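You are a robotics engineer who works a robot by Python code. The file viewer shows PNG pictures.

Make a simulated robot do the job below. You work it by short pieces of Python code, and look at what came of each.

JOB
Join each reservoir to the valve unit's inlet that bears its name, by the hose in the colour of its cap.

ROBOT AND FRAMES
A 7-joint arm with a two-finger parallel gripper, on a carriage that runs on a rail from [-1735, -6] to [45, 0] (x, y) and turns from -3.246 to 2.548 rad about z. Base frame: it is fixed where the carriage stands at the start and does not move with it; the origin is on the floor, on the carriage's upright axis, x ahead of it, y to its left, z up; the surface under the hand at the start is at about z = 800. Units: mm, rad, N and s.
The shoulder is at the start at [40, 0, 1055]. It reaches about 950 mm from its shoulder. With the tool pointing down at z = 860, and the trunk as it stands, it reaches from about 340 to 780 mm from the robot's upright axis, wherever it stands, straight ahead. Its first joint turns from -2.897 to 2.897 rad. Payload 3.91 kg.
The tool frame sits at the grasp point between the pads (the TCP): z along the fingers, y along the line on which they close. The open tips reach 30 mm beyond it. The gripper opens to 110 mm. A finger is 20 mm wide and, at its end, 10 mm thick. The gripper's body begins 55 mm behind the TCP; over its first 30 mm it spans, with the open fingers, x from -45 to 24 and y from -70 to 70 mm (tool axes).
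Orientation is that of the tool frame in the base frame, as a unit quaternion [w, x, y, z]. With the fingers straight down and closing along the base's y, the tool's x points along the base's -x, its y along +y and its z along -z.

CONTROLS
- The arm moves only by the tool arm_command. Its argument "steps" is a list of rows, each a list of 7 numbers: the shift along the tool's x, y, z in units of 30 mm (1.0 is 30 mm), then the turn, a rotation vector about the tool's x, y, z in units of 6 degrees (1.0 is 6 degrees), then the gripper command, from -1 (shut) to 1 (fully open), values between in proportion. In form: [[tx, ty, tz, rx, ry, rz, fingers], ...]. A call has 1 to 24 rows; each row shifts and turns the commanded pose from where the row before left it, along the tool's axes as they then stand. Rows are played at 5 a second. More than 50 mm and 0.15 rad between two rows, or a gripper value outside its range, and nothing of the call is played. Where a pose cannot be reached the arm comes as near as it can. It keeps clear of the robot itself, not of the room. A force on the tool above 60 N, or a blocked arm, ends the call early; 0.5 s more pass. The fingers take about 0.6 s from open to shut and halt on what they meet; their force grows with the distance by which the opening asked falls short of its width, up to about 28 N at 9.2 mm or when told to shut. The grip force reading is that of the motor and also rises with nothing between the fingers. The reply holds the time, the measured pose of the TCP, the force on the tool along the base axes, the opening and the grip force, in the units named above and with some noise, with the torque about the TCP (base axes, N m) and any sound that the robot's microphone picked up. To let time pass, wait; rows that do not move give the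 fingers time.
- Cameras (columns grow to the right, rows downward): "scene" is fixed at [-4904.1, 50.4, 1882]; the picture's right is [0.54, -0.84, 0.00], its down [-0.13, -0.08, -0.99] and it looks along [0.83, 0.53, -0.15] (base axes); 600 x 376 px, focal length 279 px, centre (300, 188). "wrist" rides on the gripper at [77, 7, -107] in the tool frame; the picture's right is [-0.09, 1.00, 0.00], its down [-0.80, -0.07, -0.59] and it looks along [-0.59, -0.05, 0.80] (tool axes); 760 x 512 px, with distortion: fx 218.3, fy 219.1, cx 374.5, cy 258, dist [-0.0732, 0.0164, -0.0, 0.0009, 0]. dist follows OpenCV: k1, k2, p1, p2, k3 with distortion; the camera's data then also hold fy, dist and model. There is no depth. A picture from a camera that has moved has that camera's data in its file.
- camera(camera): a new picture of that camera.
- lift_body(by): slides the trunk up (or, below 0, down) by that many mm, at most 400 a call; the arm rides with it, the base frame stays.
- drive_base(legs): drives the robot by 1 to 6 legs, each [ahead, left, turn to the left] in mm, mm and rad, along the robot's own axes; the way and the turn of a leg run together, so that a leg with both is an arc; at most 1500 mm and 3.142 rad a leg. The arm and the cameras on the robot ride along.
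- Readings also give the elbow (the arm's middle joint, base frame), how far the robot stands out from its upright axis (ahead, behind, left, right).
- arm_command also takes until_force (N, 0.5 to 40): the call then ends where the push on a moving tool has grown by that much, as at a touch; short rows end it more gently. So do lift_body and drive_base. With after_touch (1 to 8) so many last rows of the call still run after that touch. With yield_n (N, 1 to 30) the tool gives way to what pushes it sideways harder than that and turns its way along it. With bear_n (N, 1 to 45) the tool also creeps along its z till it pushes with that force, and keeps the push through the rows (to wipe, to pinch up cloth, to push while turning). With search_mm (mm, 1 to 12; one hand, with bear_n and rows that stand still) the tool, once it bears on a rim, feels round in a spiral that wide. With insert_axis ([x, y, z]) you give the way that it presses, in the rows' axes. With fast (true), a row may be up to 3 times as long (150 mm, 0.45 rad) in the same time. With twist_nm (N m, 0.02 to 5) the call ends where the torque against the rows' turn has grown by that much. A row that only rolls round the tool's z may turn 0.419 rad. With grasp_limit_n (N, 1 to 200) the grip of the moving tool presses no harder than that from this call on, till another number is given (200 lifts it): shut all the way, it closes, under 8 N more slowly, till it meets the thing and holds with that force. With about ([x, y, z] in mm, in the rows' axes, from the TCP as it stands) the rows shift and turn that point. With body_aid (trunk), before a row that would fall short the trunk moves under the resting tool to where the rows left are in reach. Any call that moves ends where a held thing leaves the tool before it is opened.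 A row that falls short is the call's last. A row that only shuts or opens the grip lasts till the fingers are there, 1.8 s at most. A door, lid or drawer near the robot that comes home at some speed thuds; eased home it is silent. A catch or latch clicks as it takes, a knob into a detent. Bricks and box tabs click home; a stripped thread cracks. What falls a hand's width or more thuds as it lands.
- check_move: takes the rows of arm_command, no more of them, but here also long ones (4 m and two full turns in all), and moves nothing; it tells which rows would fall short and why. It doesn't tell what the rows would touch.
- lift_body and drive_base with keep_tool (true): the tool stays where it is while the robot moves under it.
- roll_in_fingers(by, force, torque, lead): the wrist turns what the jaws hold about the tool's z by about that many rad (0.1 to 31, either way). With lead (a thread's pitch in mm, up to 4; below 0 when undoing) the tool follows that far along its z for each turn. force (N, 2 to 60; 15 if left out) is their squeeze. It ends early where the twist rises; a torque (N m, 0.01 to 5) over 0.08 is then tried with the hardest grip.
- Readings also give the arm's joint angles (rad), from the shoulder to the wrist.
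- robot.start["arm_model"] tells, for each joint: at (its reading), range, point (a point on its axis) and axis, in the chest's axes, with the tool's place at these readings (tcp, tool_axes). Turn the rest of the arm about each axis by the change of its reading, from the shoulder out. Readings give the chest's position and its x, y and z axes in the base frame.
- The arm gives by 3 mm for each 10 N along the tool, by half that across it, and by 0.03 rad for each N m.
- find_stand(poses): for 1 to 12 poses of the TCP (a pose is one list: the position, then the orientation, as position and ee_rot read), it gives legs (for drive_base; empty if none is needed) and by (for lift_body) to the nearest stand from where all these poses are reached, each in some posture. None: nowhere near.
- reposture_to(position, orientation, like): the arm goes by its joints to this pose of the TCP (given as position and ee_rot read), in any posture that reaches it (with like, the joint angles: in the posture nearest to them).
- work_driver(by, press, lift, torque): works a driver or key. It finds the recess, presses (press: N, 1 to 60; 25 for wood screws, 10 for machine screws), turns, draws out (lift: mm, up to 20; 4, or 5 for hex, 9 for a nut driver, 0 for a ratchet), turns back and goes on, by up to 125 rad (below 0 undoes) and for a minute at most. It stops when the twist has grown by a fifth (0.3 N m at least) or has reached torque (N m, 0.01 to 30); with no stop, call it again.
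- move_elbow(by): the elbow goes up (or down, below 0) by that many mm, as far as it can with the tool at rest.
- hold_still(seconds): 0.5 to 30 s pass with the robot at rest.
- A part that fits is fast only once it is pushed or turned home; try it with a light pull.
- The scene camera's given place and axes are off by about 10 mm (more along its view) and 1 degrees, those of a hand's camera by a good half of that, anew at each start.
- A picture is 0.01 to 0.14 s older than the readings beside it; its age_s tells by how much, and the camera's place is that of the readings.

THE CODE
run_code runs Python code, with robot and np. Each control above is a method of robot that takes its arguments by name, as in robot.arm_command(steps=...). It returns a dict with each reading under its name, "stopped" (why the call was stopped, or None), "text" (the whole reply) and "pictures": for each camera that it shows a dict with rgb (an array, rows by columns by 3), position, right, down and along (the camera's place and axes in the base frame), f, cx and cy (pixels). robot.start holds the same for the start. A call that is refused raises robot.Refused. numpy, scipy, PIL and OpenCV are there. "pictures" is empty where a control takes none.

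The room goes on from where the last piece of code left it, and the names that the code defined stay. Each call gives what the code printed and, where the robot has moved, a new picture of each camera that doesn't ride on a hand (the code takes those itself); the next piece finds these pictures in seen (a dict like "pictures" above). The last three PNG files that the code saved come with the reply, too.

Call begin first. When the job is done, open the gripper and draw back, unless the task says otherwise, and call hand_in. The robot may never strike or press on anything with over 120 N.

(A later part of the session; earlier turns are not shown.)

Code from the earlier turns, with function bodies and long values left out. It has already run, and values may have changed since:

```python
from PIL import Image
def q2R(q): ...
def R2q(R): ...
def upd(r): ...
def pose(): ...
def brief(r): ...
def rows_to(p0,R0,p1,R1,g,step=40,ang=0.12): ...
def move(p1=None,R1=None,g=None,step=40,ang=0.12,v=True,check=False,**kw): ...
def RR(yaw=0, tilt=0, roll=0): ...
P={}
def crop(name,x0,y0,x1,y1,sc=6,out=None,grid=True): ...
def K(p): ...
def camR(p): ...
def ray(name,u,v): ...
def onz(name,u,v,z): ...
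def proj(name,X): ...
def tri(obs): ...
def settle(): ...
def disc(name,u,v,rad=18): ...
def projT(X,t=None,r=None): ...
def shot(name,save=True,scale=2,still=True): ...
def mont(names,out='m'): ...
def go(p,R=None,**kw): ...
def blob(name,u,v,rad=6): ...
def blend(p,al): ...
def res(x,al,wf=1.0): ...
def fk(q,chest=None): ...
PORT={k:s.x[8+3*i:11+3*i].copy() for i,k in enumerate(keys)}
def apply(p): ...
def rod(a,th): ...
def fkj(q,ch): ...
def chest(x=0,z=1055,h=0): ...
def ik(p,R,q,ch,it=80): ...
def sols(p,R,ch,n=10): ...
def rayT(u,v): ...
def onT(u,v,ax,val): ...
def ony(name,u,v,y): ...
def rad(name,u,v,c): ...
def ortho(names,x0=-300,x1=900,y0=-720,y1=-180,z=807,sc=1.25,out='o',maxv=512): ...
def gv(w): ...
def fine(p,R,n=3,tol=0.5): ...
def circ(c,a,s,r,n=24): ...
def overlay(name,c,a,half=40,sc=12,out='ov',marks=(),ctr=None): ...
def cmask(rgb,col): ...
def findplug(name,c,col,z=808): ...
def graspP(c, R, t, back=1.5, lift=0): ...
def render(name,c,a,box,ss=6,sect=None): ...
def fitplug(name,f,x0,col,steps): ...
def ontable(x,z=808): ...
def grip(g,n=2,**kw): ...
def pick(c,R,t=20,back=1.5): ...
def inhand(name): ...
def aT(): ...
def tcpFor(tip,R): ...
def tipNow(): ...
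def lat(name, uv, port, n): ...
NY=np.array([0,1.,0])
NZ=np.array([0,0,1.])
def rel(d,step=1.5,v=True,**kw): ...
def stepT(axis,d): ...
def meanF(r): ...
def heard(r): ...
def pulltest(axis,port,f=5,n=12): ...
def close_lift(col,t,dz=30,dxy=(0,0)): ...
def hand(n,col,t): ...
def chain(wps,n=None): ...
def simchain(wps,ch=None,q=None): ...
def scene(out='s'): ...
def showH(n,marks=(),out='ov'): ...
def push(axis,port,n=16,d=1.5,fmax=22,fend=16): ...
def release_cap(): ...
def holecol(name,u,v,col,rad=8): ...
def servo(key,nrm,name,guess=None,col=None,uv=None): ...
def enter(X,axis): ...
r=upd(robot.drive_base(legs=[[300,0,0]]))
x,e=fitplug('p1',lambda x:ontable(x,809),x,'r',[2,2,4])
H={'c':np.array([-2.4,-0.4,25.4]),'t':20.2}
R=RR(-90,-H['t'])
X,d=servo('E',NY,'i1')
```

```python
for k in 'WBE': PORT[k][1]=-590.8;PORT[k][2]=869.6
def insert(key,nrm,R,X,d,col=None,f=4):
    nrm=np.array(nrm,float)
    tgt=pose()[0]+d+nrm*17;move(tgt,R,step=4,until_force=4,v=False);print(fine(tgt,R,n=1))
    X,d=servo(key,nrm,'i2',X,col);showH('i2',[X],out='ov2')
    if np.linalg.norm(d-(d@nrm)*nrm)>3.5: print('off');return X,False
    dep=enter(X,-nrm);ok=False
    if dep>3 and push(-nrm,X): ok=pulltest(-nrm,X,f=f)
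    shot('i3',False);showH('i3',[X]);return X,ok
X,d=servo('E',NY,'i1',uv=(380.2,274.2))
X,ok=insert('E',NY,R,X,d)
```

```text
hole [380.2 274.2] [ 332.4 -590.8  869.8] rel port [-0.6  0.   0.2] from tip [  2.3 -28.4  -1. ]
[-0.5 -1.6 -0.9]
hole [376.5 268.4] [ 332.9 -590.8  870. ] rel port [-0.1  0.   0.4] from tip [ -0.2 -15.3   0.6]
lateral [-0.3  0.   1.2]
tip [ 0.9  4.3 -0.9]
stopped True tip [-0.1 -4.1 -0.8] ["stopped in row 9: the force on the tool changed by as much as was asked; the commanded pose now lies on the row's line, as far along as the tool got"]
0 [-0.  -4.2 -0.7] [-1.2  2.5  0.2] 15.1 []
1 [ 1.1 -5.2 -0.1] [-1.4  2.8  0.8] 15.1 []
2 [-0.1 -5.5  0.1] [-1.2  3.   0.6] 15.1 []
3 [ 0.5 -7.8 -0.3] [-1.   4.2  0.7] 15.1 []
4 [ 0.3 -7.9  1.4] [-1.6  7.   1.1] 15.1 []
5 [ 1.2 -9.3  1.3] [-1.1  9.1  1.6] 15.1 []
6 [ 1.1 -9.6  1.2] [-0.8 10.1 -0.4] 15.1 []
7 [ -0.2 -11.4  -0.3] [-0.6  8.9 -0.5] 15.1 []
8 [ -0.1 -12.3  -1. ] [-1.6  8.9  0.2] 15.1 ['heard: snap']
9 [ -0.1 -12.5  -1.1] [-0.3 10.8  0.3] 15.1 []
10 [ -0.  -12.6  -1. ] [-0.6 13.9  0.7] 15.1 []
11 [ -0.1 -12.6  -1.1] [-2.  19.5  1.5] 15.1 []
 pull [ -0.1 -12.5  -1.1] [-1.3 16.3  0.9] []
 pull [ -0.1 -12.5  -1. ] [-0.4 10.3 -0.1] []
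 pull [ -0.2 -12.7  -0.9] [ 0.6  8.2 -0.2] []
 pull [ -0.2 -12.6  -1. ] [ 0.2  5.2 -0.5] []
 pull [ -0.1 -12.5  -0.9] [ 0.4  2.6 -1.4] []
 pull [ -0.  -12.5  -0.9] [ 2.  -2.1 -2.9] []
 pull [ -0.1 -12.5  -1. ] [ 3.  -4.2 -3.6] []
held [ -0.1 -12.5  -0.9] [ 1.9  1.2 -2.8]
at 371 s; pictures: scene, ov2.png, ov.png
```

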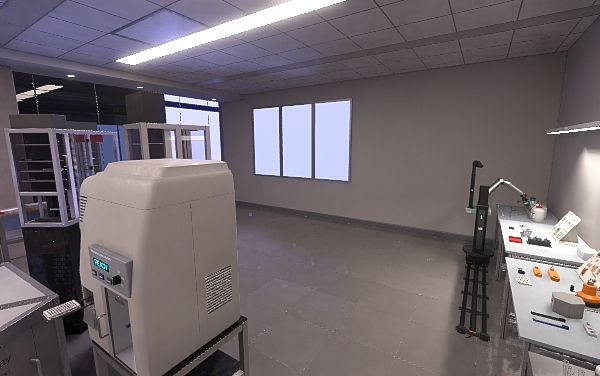

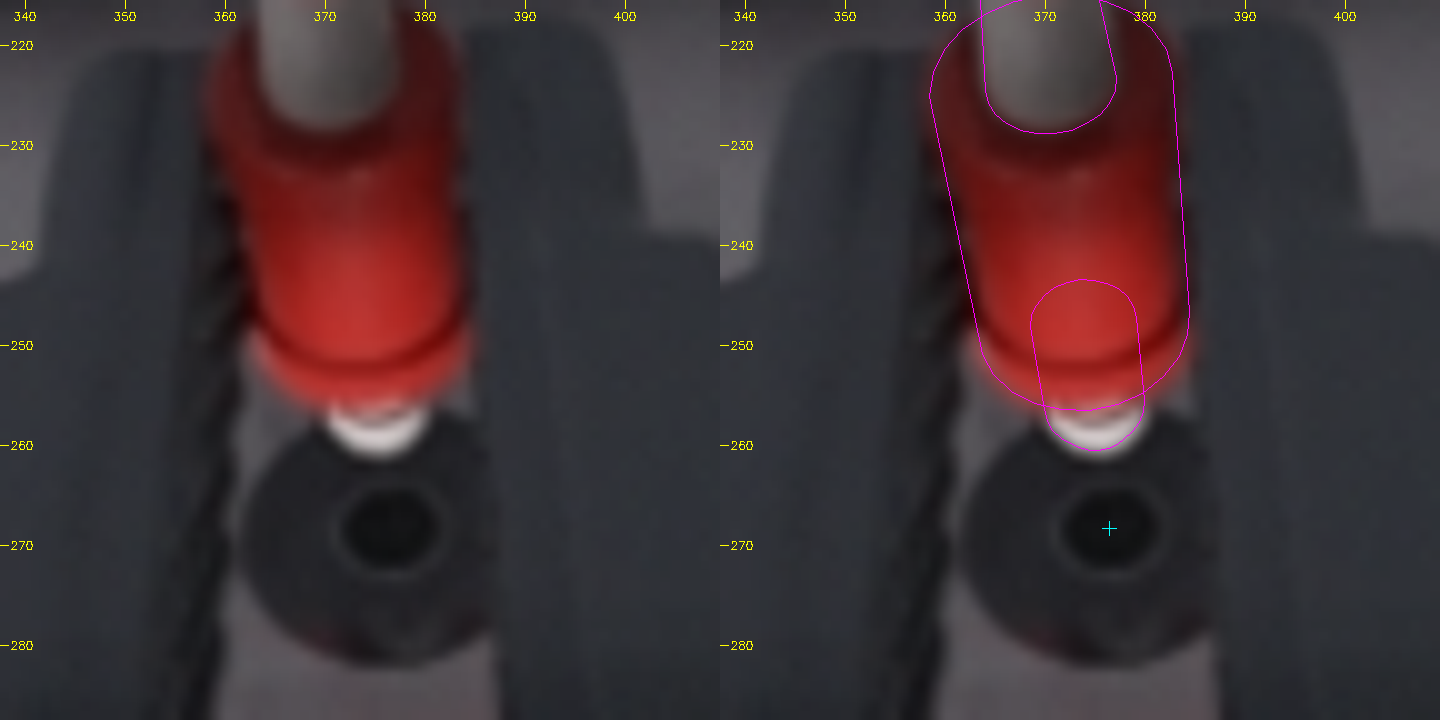

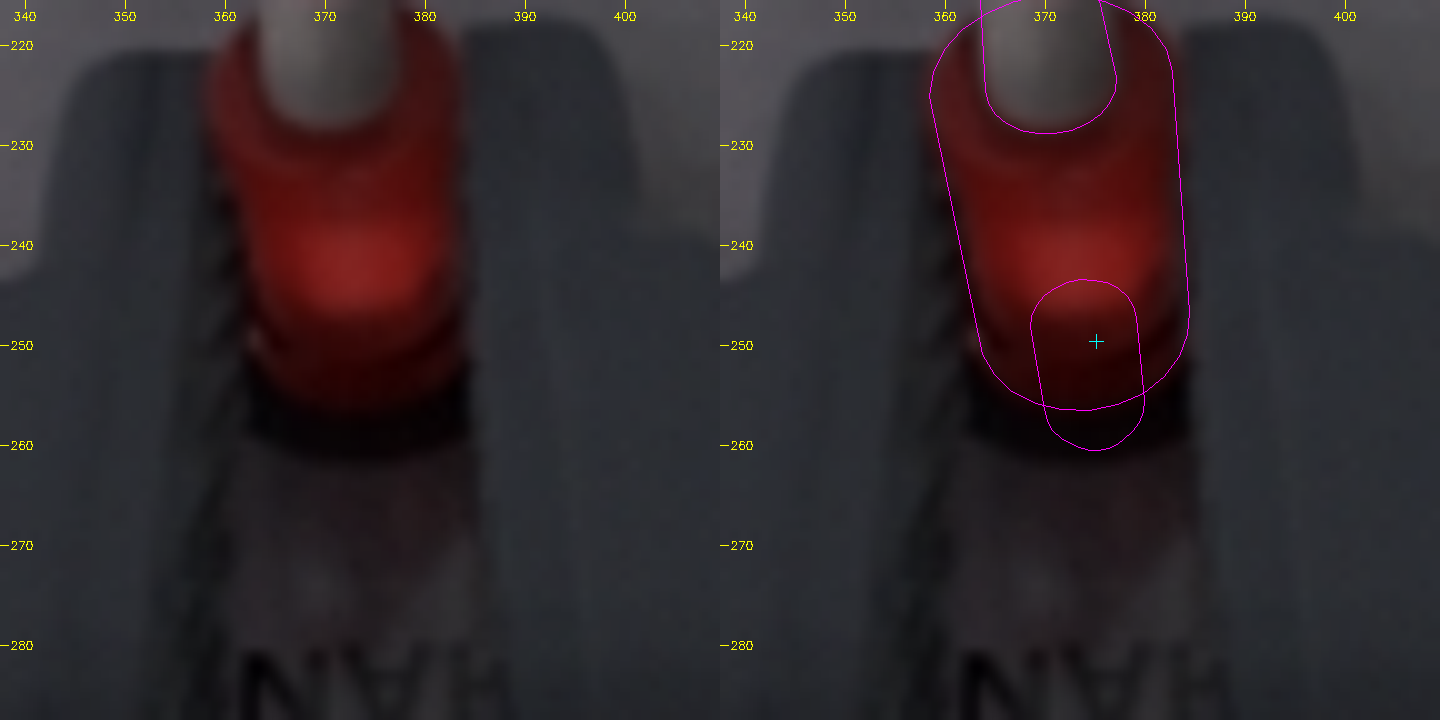

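```python
def release_inlet():
    grip(gv(30),3);p,R=pose()
    r=move(p+[0,12,28],R,step=8,until_force=4,v=False)
    if r['stopped']: brief(r);raise Exception('stop')
    r=move(p+[0,50,90],R,step=20,until_force=4)
    if r['stopped']: raise Exception('stop')
release_inlet();shot('j1',False)
go([350,-400,1130],RR(-90,0),g=gv(36),v=False);shot('j2',False)
r=upd(robot.drive_base(legs=[[44,0,0]]));print(r['robot x, y, heading'],r['stopped'])
mont(['j1','j2'])
R=RR(-8,-20);g=graspP([736,-405,808],R,20)
Rc=RR(110,70);pc=PORT['cB']+[0,0,60]-Rc[:,2]*25
w=[([600,-350,1080],RR(-20,-20)),(g+[0,0,100],R),(g,R),([720,-400,1000],RR(0,-10)),([690,-450,1090],RR(60,30)),([670,-520,1100],Rc),(pc,Rc)]
print(chain(w));simchain(w)
```

```text
pos [330.2, -516.4, 984.3] q [0.122, 0.697, 0.696, -0.124] F [0.3, 0.1, 0.6] T [-0.04, 0.01, 0.01] w 30.0 0.1 stop None j [0.424, 0.661, -0.801, 1.703, 0.456, 0.67, 0.215]
  >> joints allow a turn about the tool's z of: [3.316, -4.189]
[42.2, -0.7, -0.003] None
would fall short: row 13, 14, 15, 16, 17 (row 13: the arm is stretched; short by 25.0 mm and 0.279 rad; another posture of the arm reaches the last pose; with body_aid the robot looks for a place from which the rows are in reach)
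   [ 0.33  0.51 -0.43  1.49  0.41  0.89 -0.54] 0.0 [ 284.  -83. 1371.]
   [ 0.49  1.04 -0.28  0.91  0.5   0.93 -0.7 ] 0.0 [ 387. -170. 1216.]
   [ 0.5   1.17 -0.23  0.93  0.51  0.78 -0.74] 0.0 [ 401. -183. 1169.]
   [ 0.53  1.13 -0.26  0.51  0.35  1.38 -0.67] 0.0 [ 392. -188. 1184.]
   [ 0.39  1.11 -0.57  0.43  0.    1.59 -1.71] 0.133 [ 404. -195. 1133.]
   [-2.11  2.06 -0.32  0.03  0.31  2.01  3.  ] 6.259 [-88. 269. 846.]
   [-2.86  2.06  0.81  0.03  1.14 -0.73 -3.  ] 6.324 [-230.   67.  851.]
at 380 s; pictures: scene, m.png
```

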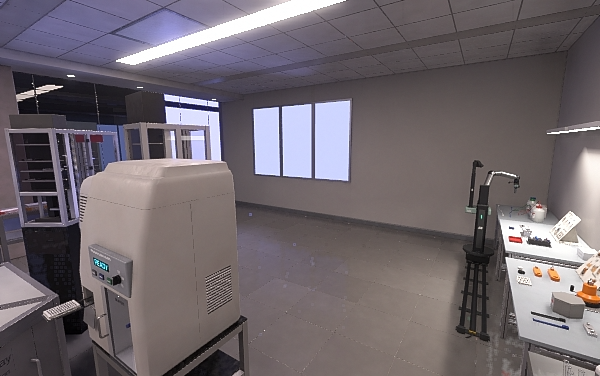

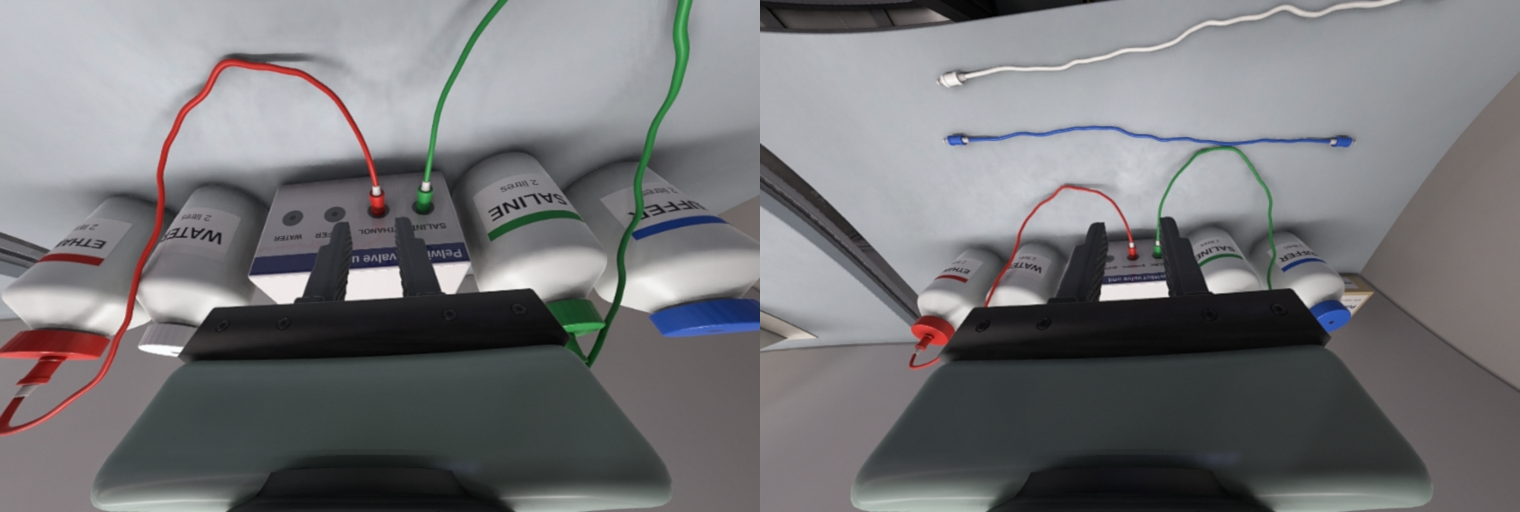

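```python
for psi in (110,125):
  Rc=RR(psi,70);pc=PORT['cB']+[0,0,60]-Rc[:,2]*25
  w=[(g+[0,0,100],R),(g,R),([640,-350,980],RR(0,-20)),([570,-330,1040],RR(80,0)),([640,-400,1090],RR(130,40)),([680,-520,1100],Rc),(pc,Rc)]
  print(chain(w));simchain(w)
```

```text
every row is in reach
   [ 0.49  1.04 -0.26  0.91  0.48  0.93 -0.69] 0.0 [ 386. -171. 1216.]
   [ 0.51  1.17 -0.21  0.93  0.49  0.78 -0.73] 0.0 [ 399. -184. 1170.]
   [ 0.51  0.69 -0.18  1.43  0.45  0.79 -0.92] 0.0 [ 319. -138. 1324.]
   [ 0.67  0.59  0.11  1.39 -0.06  1.17 -1.95] 0.0 [ 277. -146. 1352.]
   [ 1.    0.58  0.63  1.52 -0.97  0.64 -2.17] 0.0 [ 231. -183. 1357.]
   [ 0.67  0.77  0.16  1.28 -1.72  0.68 -1.24] 0.0 [ 319. -175. 1301.]
   [ 0.72  0.98 -0.01  0.95 -1.48  0.47 -1.48] 0.0 [ 339. -219. 1237.]
every row is in reach
   [ 0.49  1.04 -0.26  0.91  0.48  0.93 -0.69] 0.0 [ 386. -171. 1216.]
   [ 0.51  1.17 -0.21  0.93  0.49  0.78 -0.73] 0.0 [ 399. -184. 1170.]
   [ 0.51  0.69 -0.18  1.43  0.45  0.79 -0.92] 0.0 [ 319. -138. 1324.]
   [ 0.67  0.59  0.11  1.39 -0.06  1.17 -1.95] 0.0 [ 277. -146. 1352.]
   [ 1.    0.58  0.63  1.52 -0.97  0.64 -2.17] 0.0 [ 231. -183. 1357.]
   [ 0.82  0.72  0.27  1.4  -2.07  0.44 -1.09] 0.0 [ 284. -195. 1317.]
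   [ 0.87  0.91  0.14  1.07 -1.93  0.22 -1.25] 0.0 [ 299. -242. 1258.]
at 380 s; pictures: scene
```

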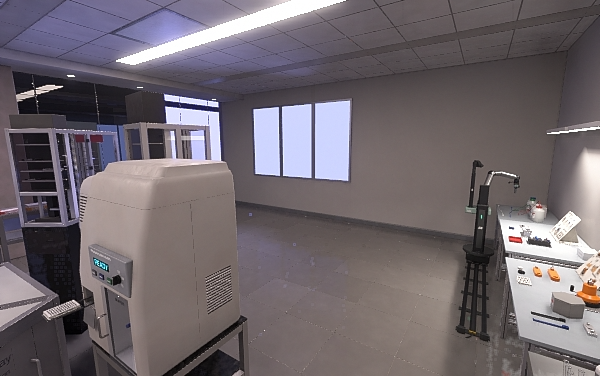

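```python
go([620,-350,1080],RR(-20,-20),v=False)
go(g+[0,0,120],R,v=False)
go(g+[0,0,45],R,until_force=5)
shot('p1',False)
x,e=fitplug('p1',lambda x:ontable(x,809),[736,-405,-8],'b',[2,2,4]);print(x,e)
overlay('p1',*ontable(x,809),half=32,sc=11,out='ov2')
if e<0.16:
    R=RR(x[2],-20)
    if pick([x[0],x[1],808],R,20): xh=close_lift('b',20)
```

```text
pos [725.5, -403.6, 877.1] q [0.172, 0.067, 0.983, -0.014] F [-1.6, 0.6, 0.2] T [0.05, -0.01, -0.01] w 36.2 0.1 stop None j [0.482, 1.107, -0.281, 0.944, 0.532, 0.845, -0.74]
  >> joints allow a turn about the tool's z of: [3.84, -2.793]
[ 733.244 -404.341   -4.509] 0.0456607214302462
err [ 0.6 -0.7  0.8]
pos [723.2, -404.0, 831.3] q [0.17, 0.036, 0.985, -0.007] F [0.1, 0.1, 0.9] T [0.0, 0.04, 0.02] w 36.2 0.1 stop stopped in row 9: the force on the tool changed by as much as was asked; the commanded pose now lies on the row's line, as far along as the tool got j [0.508, 1.173, -0.236, 0.932, 0.532, 0.805, -0.82]
  >> joints allow a turn about the tool's z of: [4.014, -2.618]
  >> stopped in row 9: the force on the tool changed by as much as was asked; the commanded pose now lies on the row's line, as far along as the tool got
vs planned [ 0.2 -0.5 -0.8]
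grip 14.7 27.5 [0.3, -0.3, -0.2]
in hand [-1.021 22.262 21.072 -0.326] 0.14 w 14.7
at 397 s; pictures: scene, ov2.png, ov.png
```

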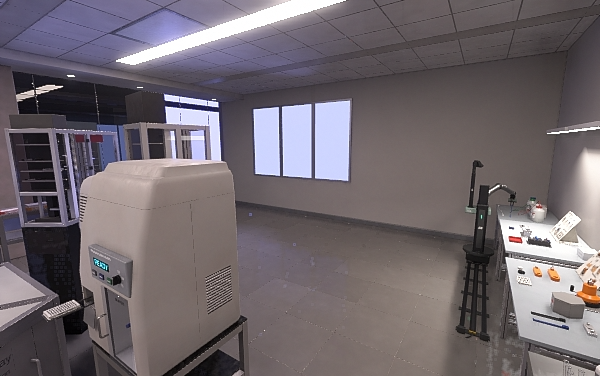

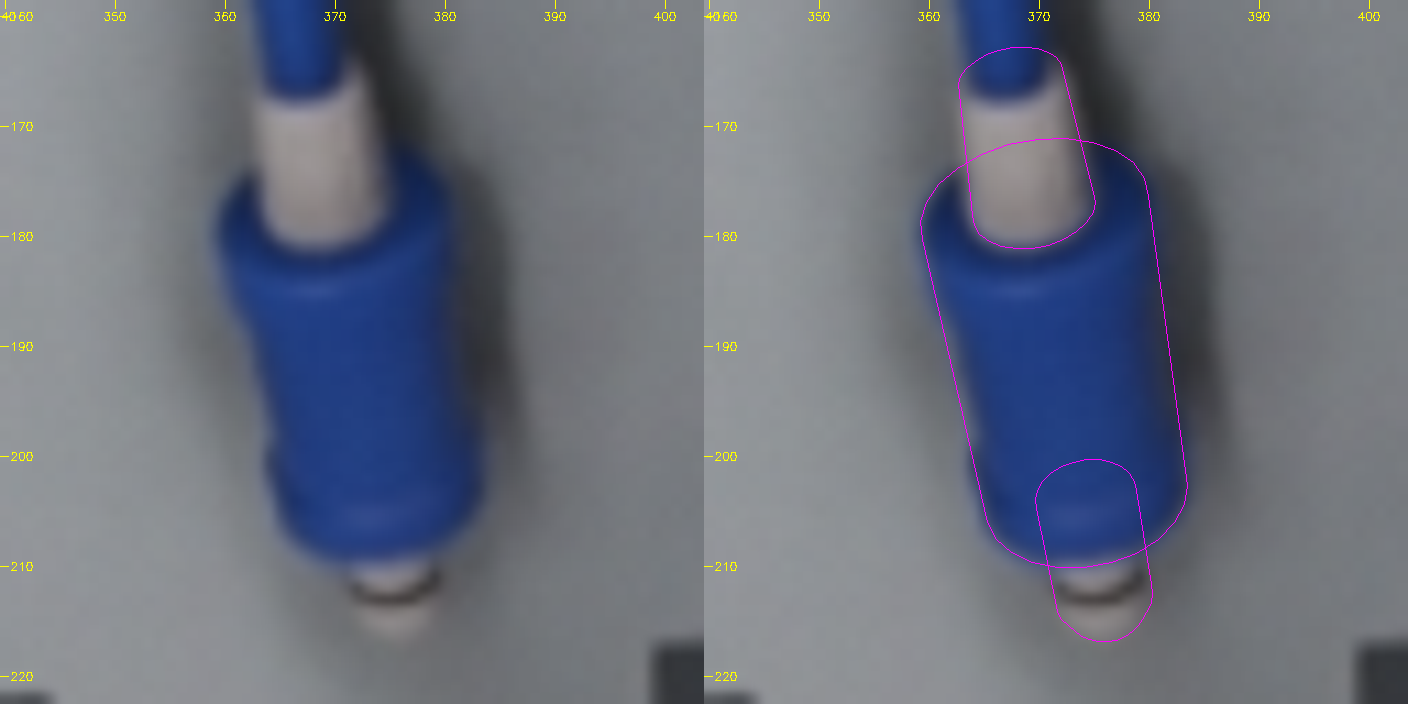

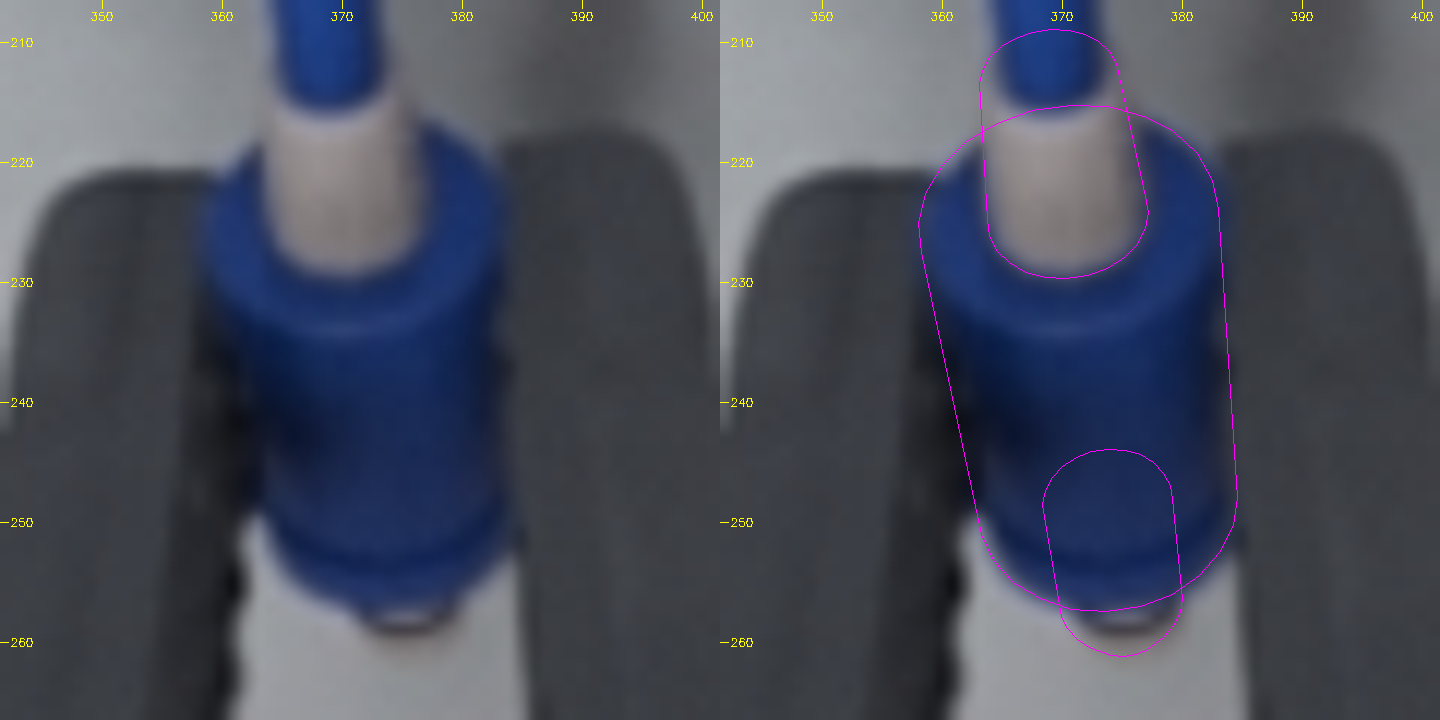

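```python
H={'c':np.array([-3.2,-0.3,25.4]),'t':20.2}
Rc=RR(112,90-H['t'])
go([700,-370,960],RR(0,-20),step=20,v=False)
go([630,-340,1020],RR(30,-15),step=15,ang=.08,v=False)
go([590,-340,1060],RR(80,0),step=15,ang=.08,v=False);shot('k0',False)
go([660,-400,1090],RR(130,40),step=15,ang=.08,v=False);shot('k1',False)
go([700,-510,1100],Rc,step=15,ang=.08);shot('k2',False)
mont(['k0','k1','k2']);scene()
```

```text
pos [700.3, -508.4, 1099.7] q [0.323, 0.681, -0.455, 0.474] F [0.2, 0.7, -0.3] T [0.03, -0.01, -0.02] w 14.7 28.2 stop None j [0.087, 0.956, -0.878, 1.246, -0.661, 0.216, -1.691]
  >> joints allow a turn about the tool's z of: [6.109, -1.745]
at 411 s; pictures: scene, m.png, s.png
```

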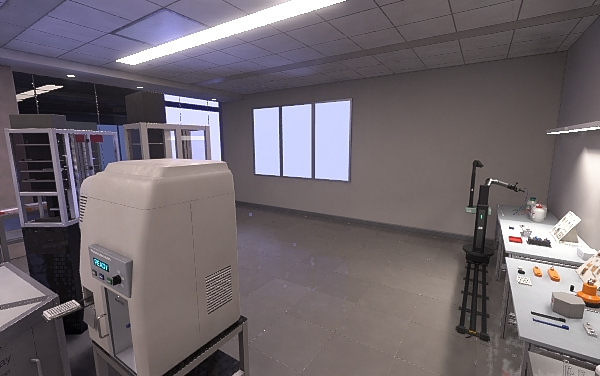

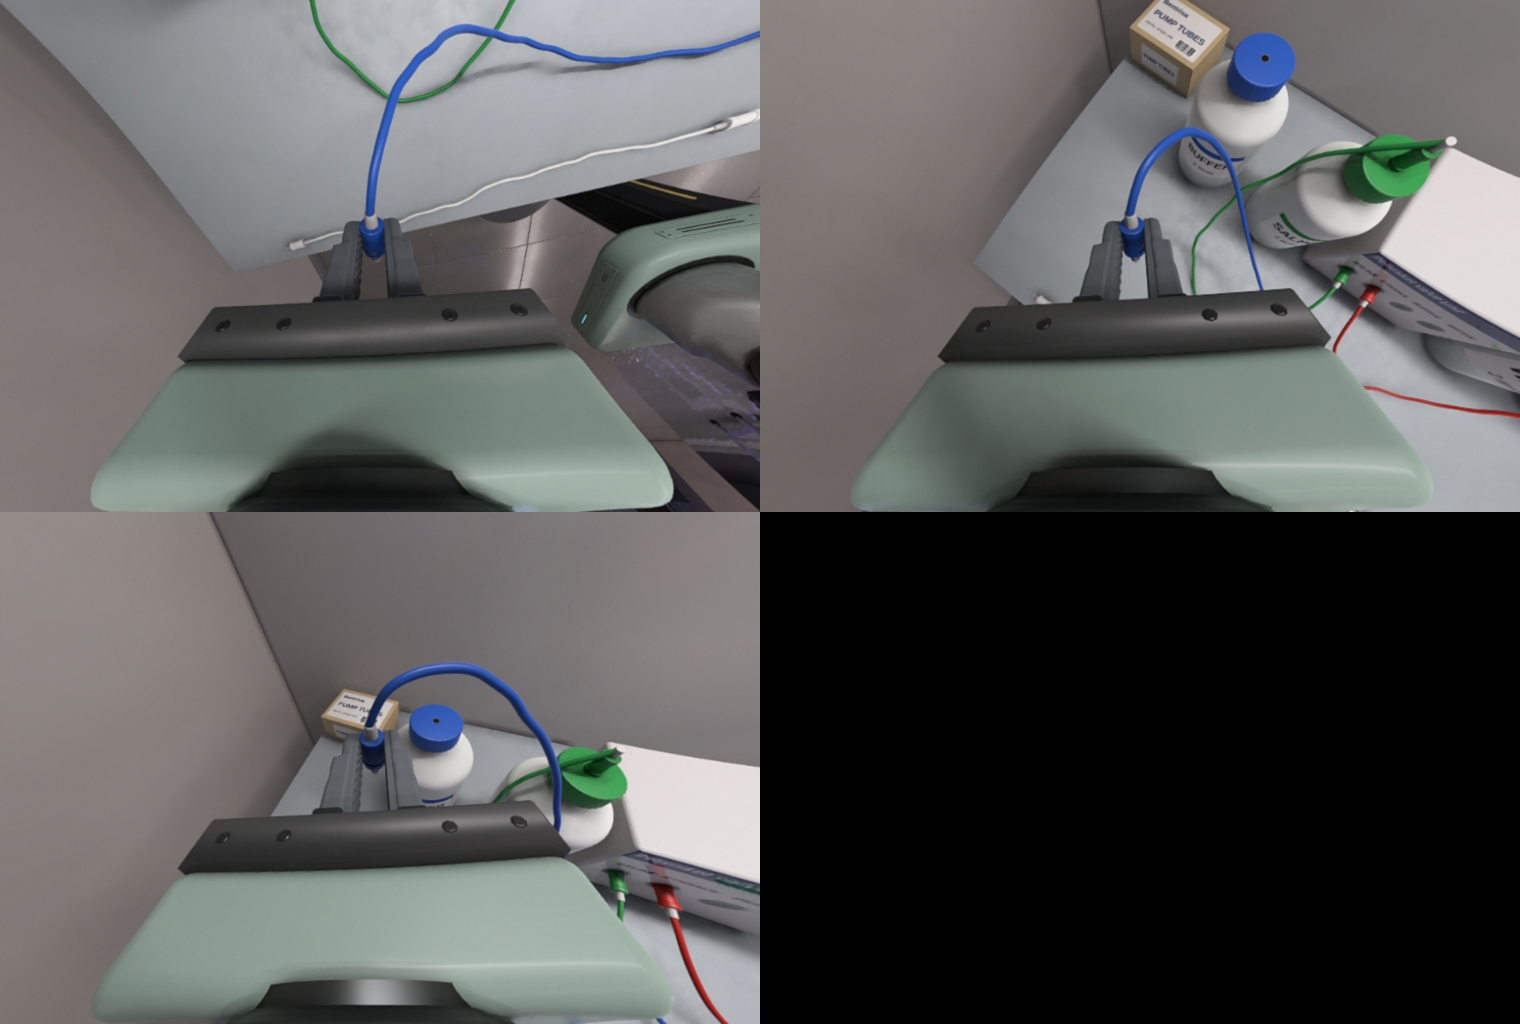

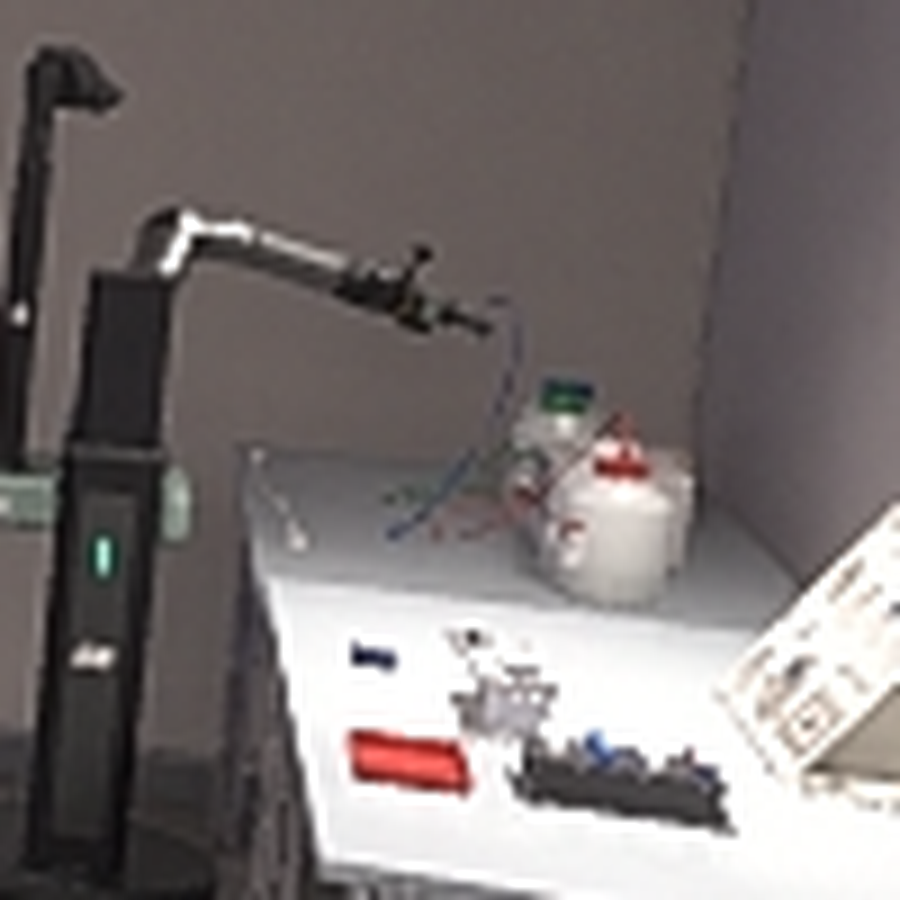

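```python
PORT['cB'][2]=1010.0
go(tcpFor(PORT['cB']+[10,40,40],Rc),Rc,step=10,until_force=3,v=False)
go(tcpFor(PORT['cB']+[0,0,30],Rc),Rc,step=8,until_force=4)
shot('k2');X,d=servo('cB',NZ,'i1',col='b');showH('i1',[X,PORT['cB']])
```

```text
pos [668.2, -633.9, 1078.9] q [0.32, 0.68, -0.459, 0.474] F [-0.5, -0.7, -0.5] T [0.0, 0.0, 0.0] w 14.7 28.0 stop None j [0.457, 1.04, -0.628, 0.967, -0.674, 0.199, -1.847]
  >> joints allow a turn about the tool's z of: [6.109, -1.396]
hole [378.7 277.3] [ 675.7 -654.3 1010. ] rel port [-0.8 -0.2  0. ] from tip [ -0.8   0.3 -30.4]
at 418 s; pictures: scene, k2.png, ov.png
```

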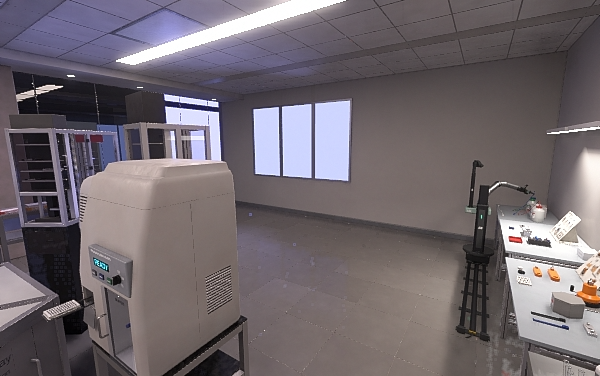

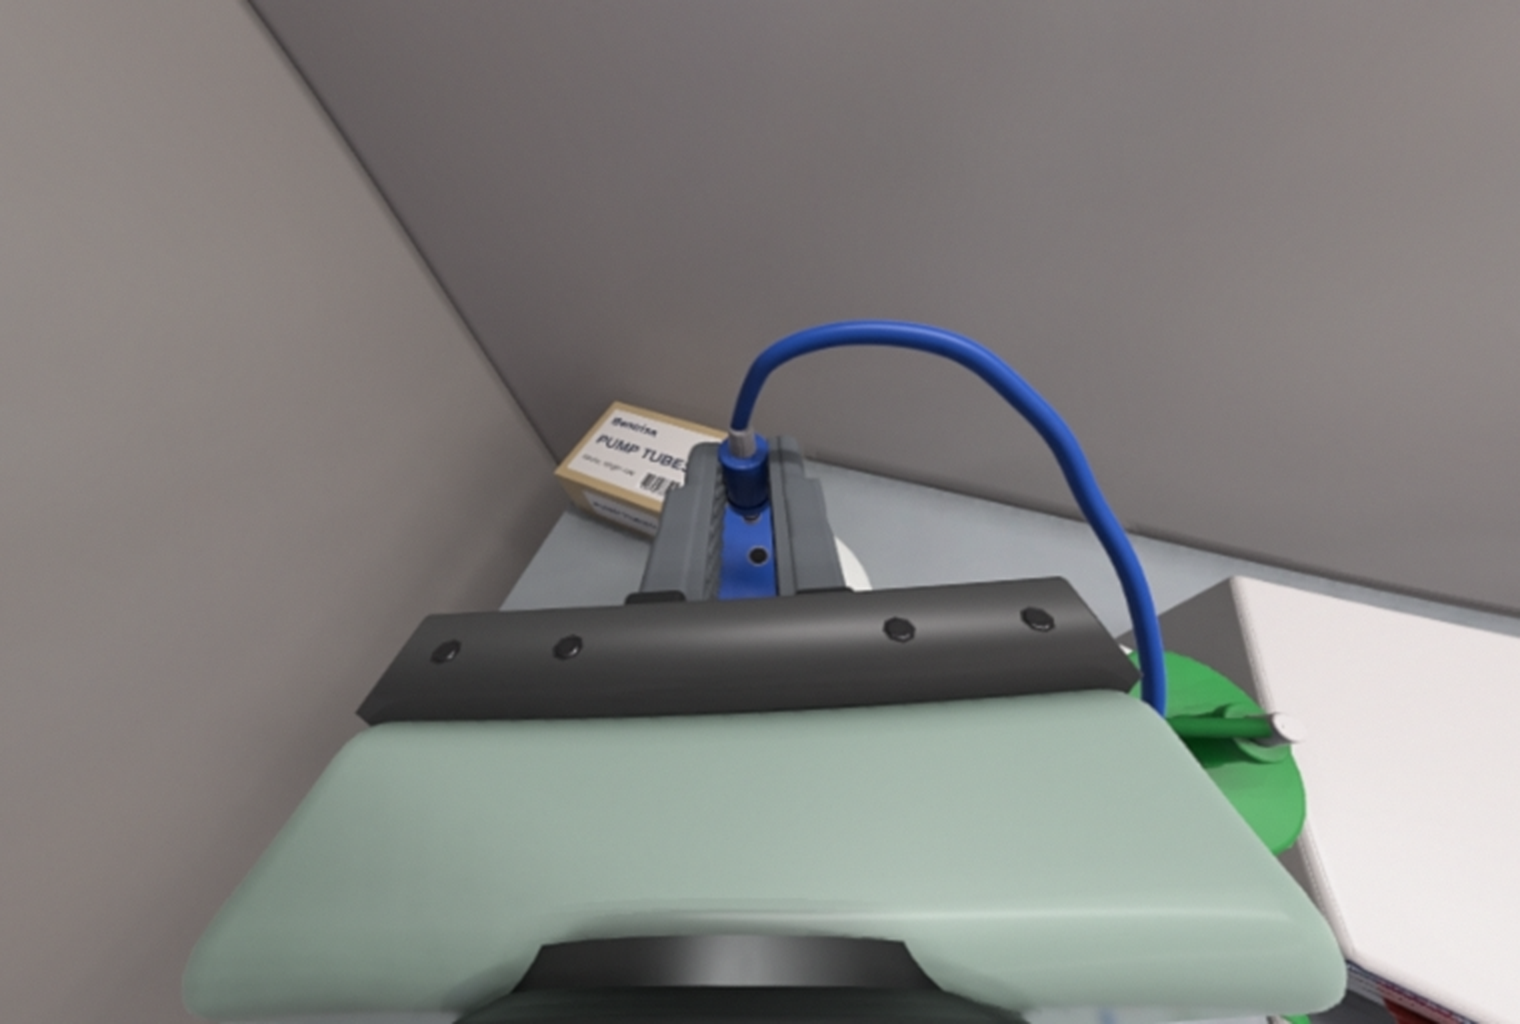

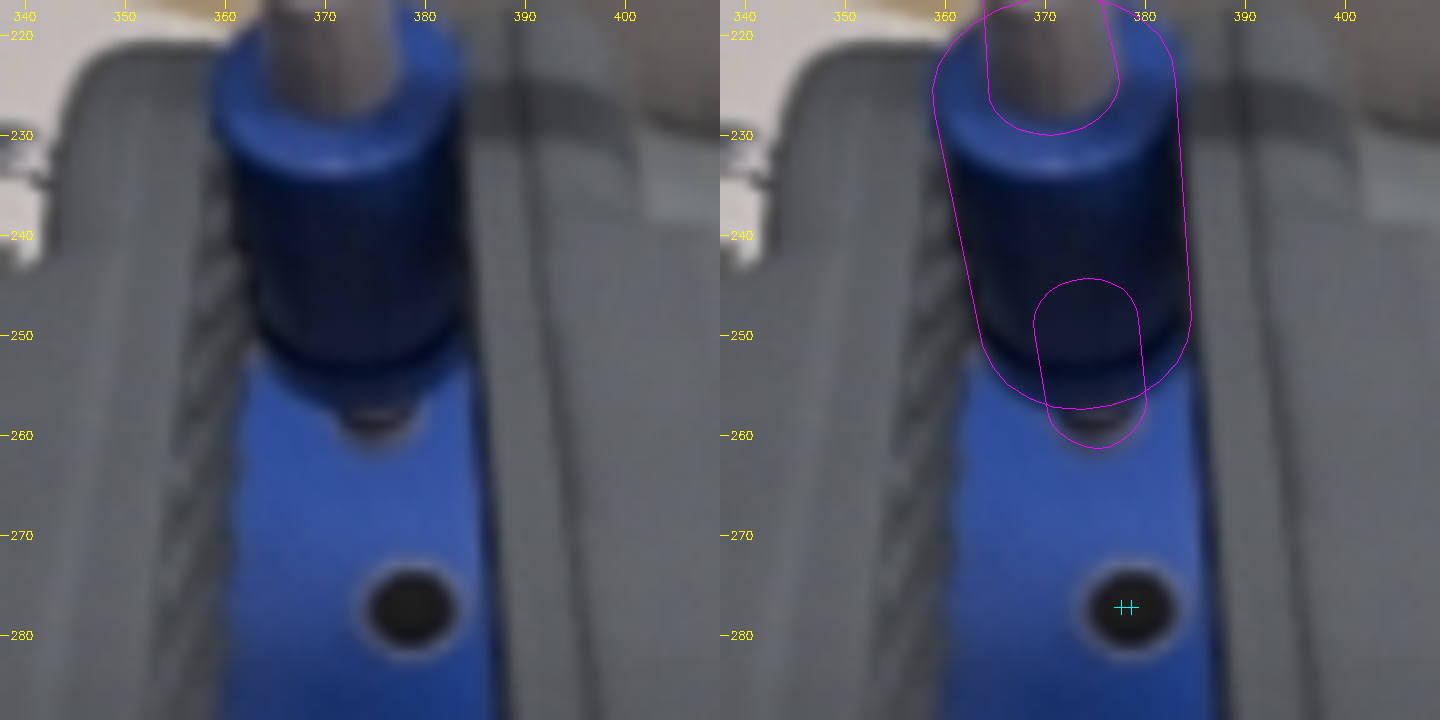

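```python
X,ok=insert('cB',NZ,Rc,X,d,'b',f=4)
```

```text
[-0.5  1.1  0.1]
hole [376.3 269.3] [ 676.2 -653.  1010. ] rel port [-0.4  1.   0. ] from tip [  0.5   0.2 -16.6]
lateral [-2.  -0.2  0. ]
tip [ 0.3 -1.2  4.4]
stopped True tip [-0.3 -1.2 -3.6] ["stopped in row 9: the force on the tool changed by as much as was asked; the commanded pose now lies on the row's line, as far along as the tool got"]
0 [-0.2 -1.  -3.7] [ 1.7 -2.2  1.7] 14.7 []
1 [-0.3 -1.  -3.8] [ 1.2 -1.9  3.3] 14.7 []
2 [ 0.1 -1.9 -6. ] [1.  0.  2.8] 14.7 []
3 [-0.  -1.1 -7.3] [1.3 0.4 3.6] 14.7 []
4 [ 0.  -1.1 -7.7] [0.8 1.  4.7] 14.7 []
5 [ 0.4 -1.5 -8.7] [0.9 0.3 6.1] 14.7 []
6 [-0.4 -1.1 -8.5] [0.2 0.2 7.8] 14.7 []
7 [-0.2 -0.9 -9.6] [ 0.5 -0.1  9.6] 14.7 []
8 [ -0.3  -1.  -10.1] [-0.9  1.9 11.7] 14.7 []
9 [  0.3  -1.2 -13.4] [ 0.2 -0.1  9.4] 14.7 ['heard: snap']
10 [  0.7  -0.5 -14. ] [0.9 0.3 9.3] 14.7 []
11 [  0.7  -0.6 -14.1] [-0.1 -0.5 11.5] 14.7 []
12 [  0.7  -0.6 -14.1] [-0.2 -0.7 13.2] 14.7 []
13 [  0.7  -0.5 -14.1] [-0.3  0.2 15. ] 14.7 []
14 [  0.7  -0.6 -14.2] [-0.5 -0.5 17.1] 14.7 []
 pull [  0.8  -0.6 -14.2] [-0.2  0.1 15.8] []
 pull [  0.7  -0.6 -14.2] [-0.3 -0.2 12.5] []
 pull [  0.7  -0.5 -14.2] [-0.6  0.4 11.4] []
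 pull [  0.7  -0.5 -14.2] [-0.2 -0.2  8.8] []
 pull [  0.6  -0.4 -14.2] [-0.2 -0.2  7.1] []
 pull [  0.7  -0.5 -14.2] [1.1 0.6 4.7] []
 pull [  0.7  -0.3 -14.1] [ 0.4 -0.3  2.7] []
 pull [  0.6  -0.5 -14.1] [ 1.4  0.8 -0.3] []
 pull [  0.6  -0.4 -14. ] [ 0.8  1.2 -2.6] []
 pull [  0.9  -1.8 -13.8] [ 1.5  1.8 -7.4] []
held [  1.   -1.8 -13.8] [ 1.3  2.1 -0.4]
at 455 s; pictures: scene, ov2.png, ov.png
```

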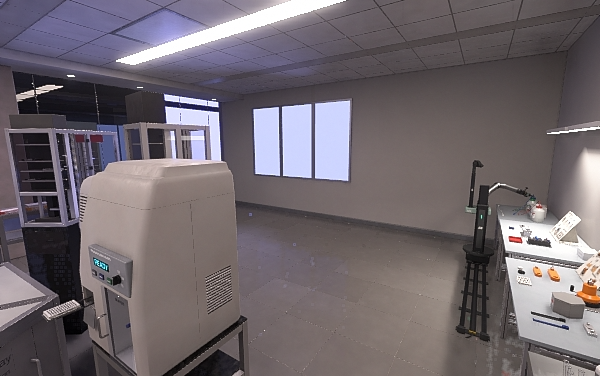

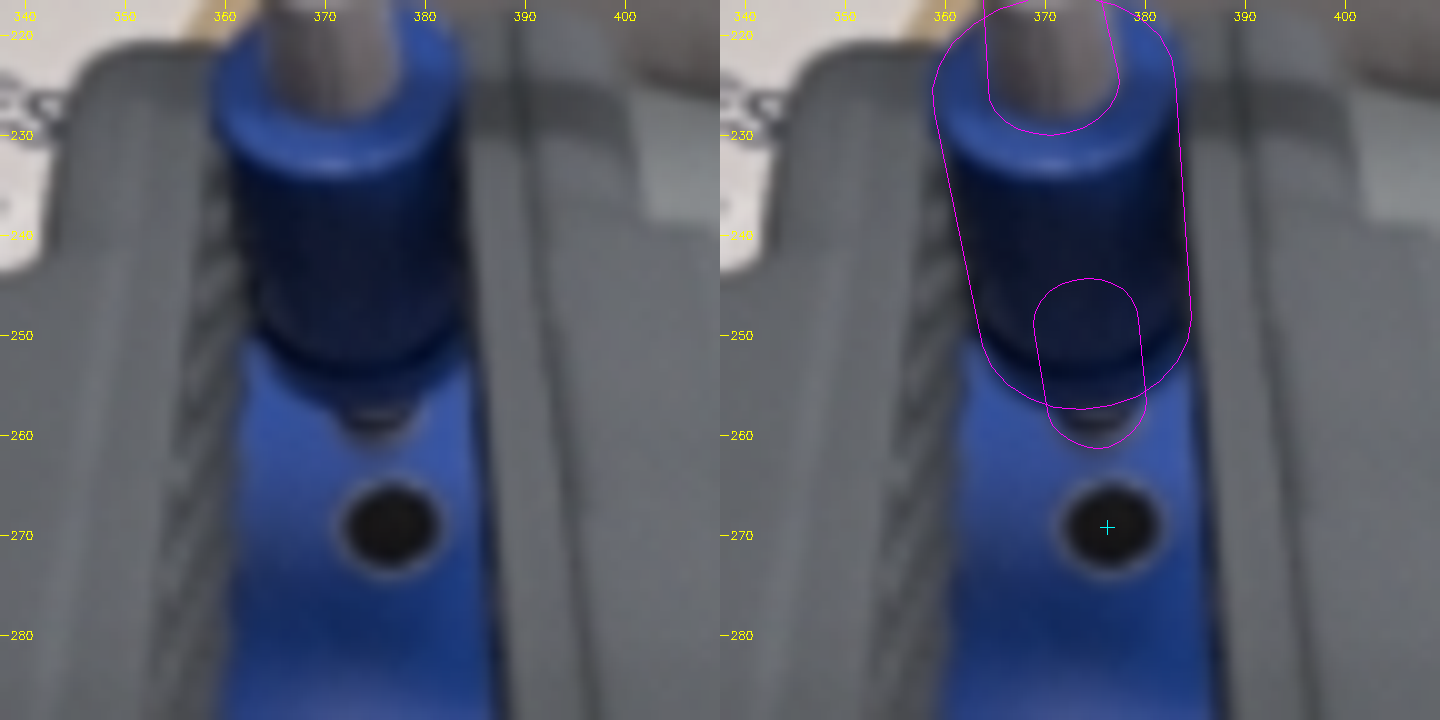

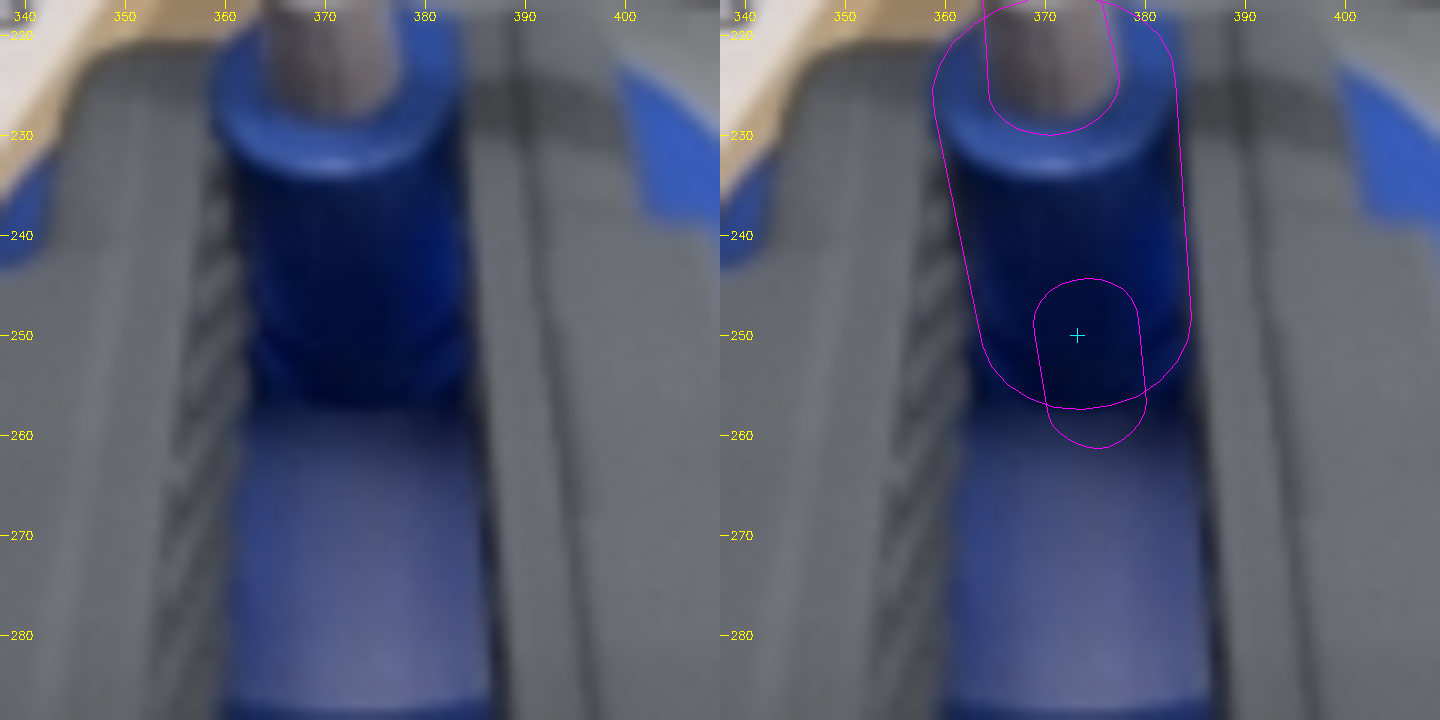

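```python
release_cap();shot('k1',False)
go([630,-440,1140],RR(112,60),v=False)
go([500,-380,1140],RR(70,10),v=False)
go([380,-400,1140],RR(-10,0),v=False)
go([330,-400,1140],RR(-90,-5),g=1);shot('j2')
ortho(['j2']);Image.fromarray(P['k1']['rgb']).save('k1.png')
```

```text
pos [637.6, -564.1, 1101.4] q [0.321, 0.681, -0.456, 0.475] F [0.3, 0.1, -0.2] T [0.03, 0.0, -0.01] w 29.6 0.1 stop None j [0.162, 0.923, -0.922, 1.349, -0.7, 0.049, -1.688]
  >> joints allow a turn about the tool's z of: [6.283, -1.92]
pos [331.1, -399.9, 1139.6] q [0.029, 0.708, 0.705, -0.03] F [-0.8, -0.1, -0.6] T [-0.03, 0.02, -0.01] w 110.0 0.1 stop None j [0.162, 0.284, -1.016, 1.724, 0.223, 1.196, 0.349]
  >> joints allow a turn about the tool's z of: [3.316, -3.491]
at 471 s; pictures: scene, j2.png, o.png, k1.png
```

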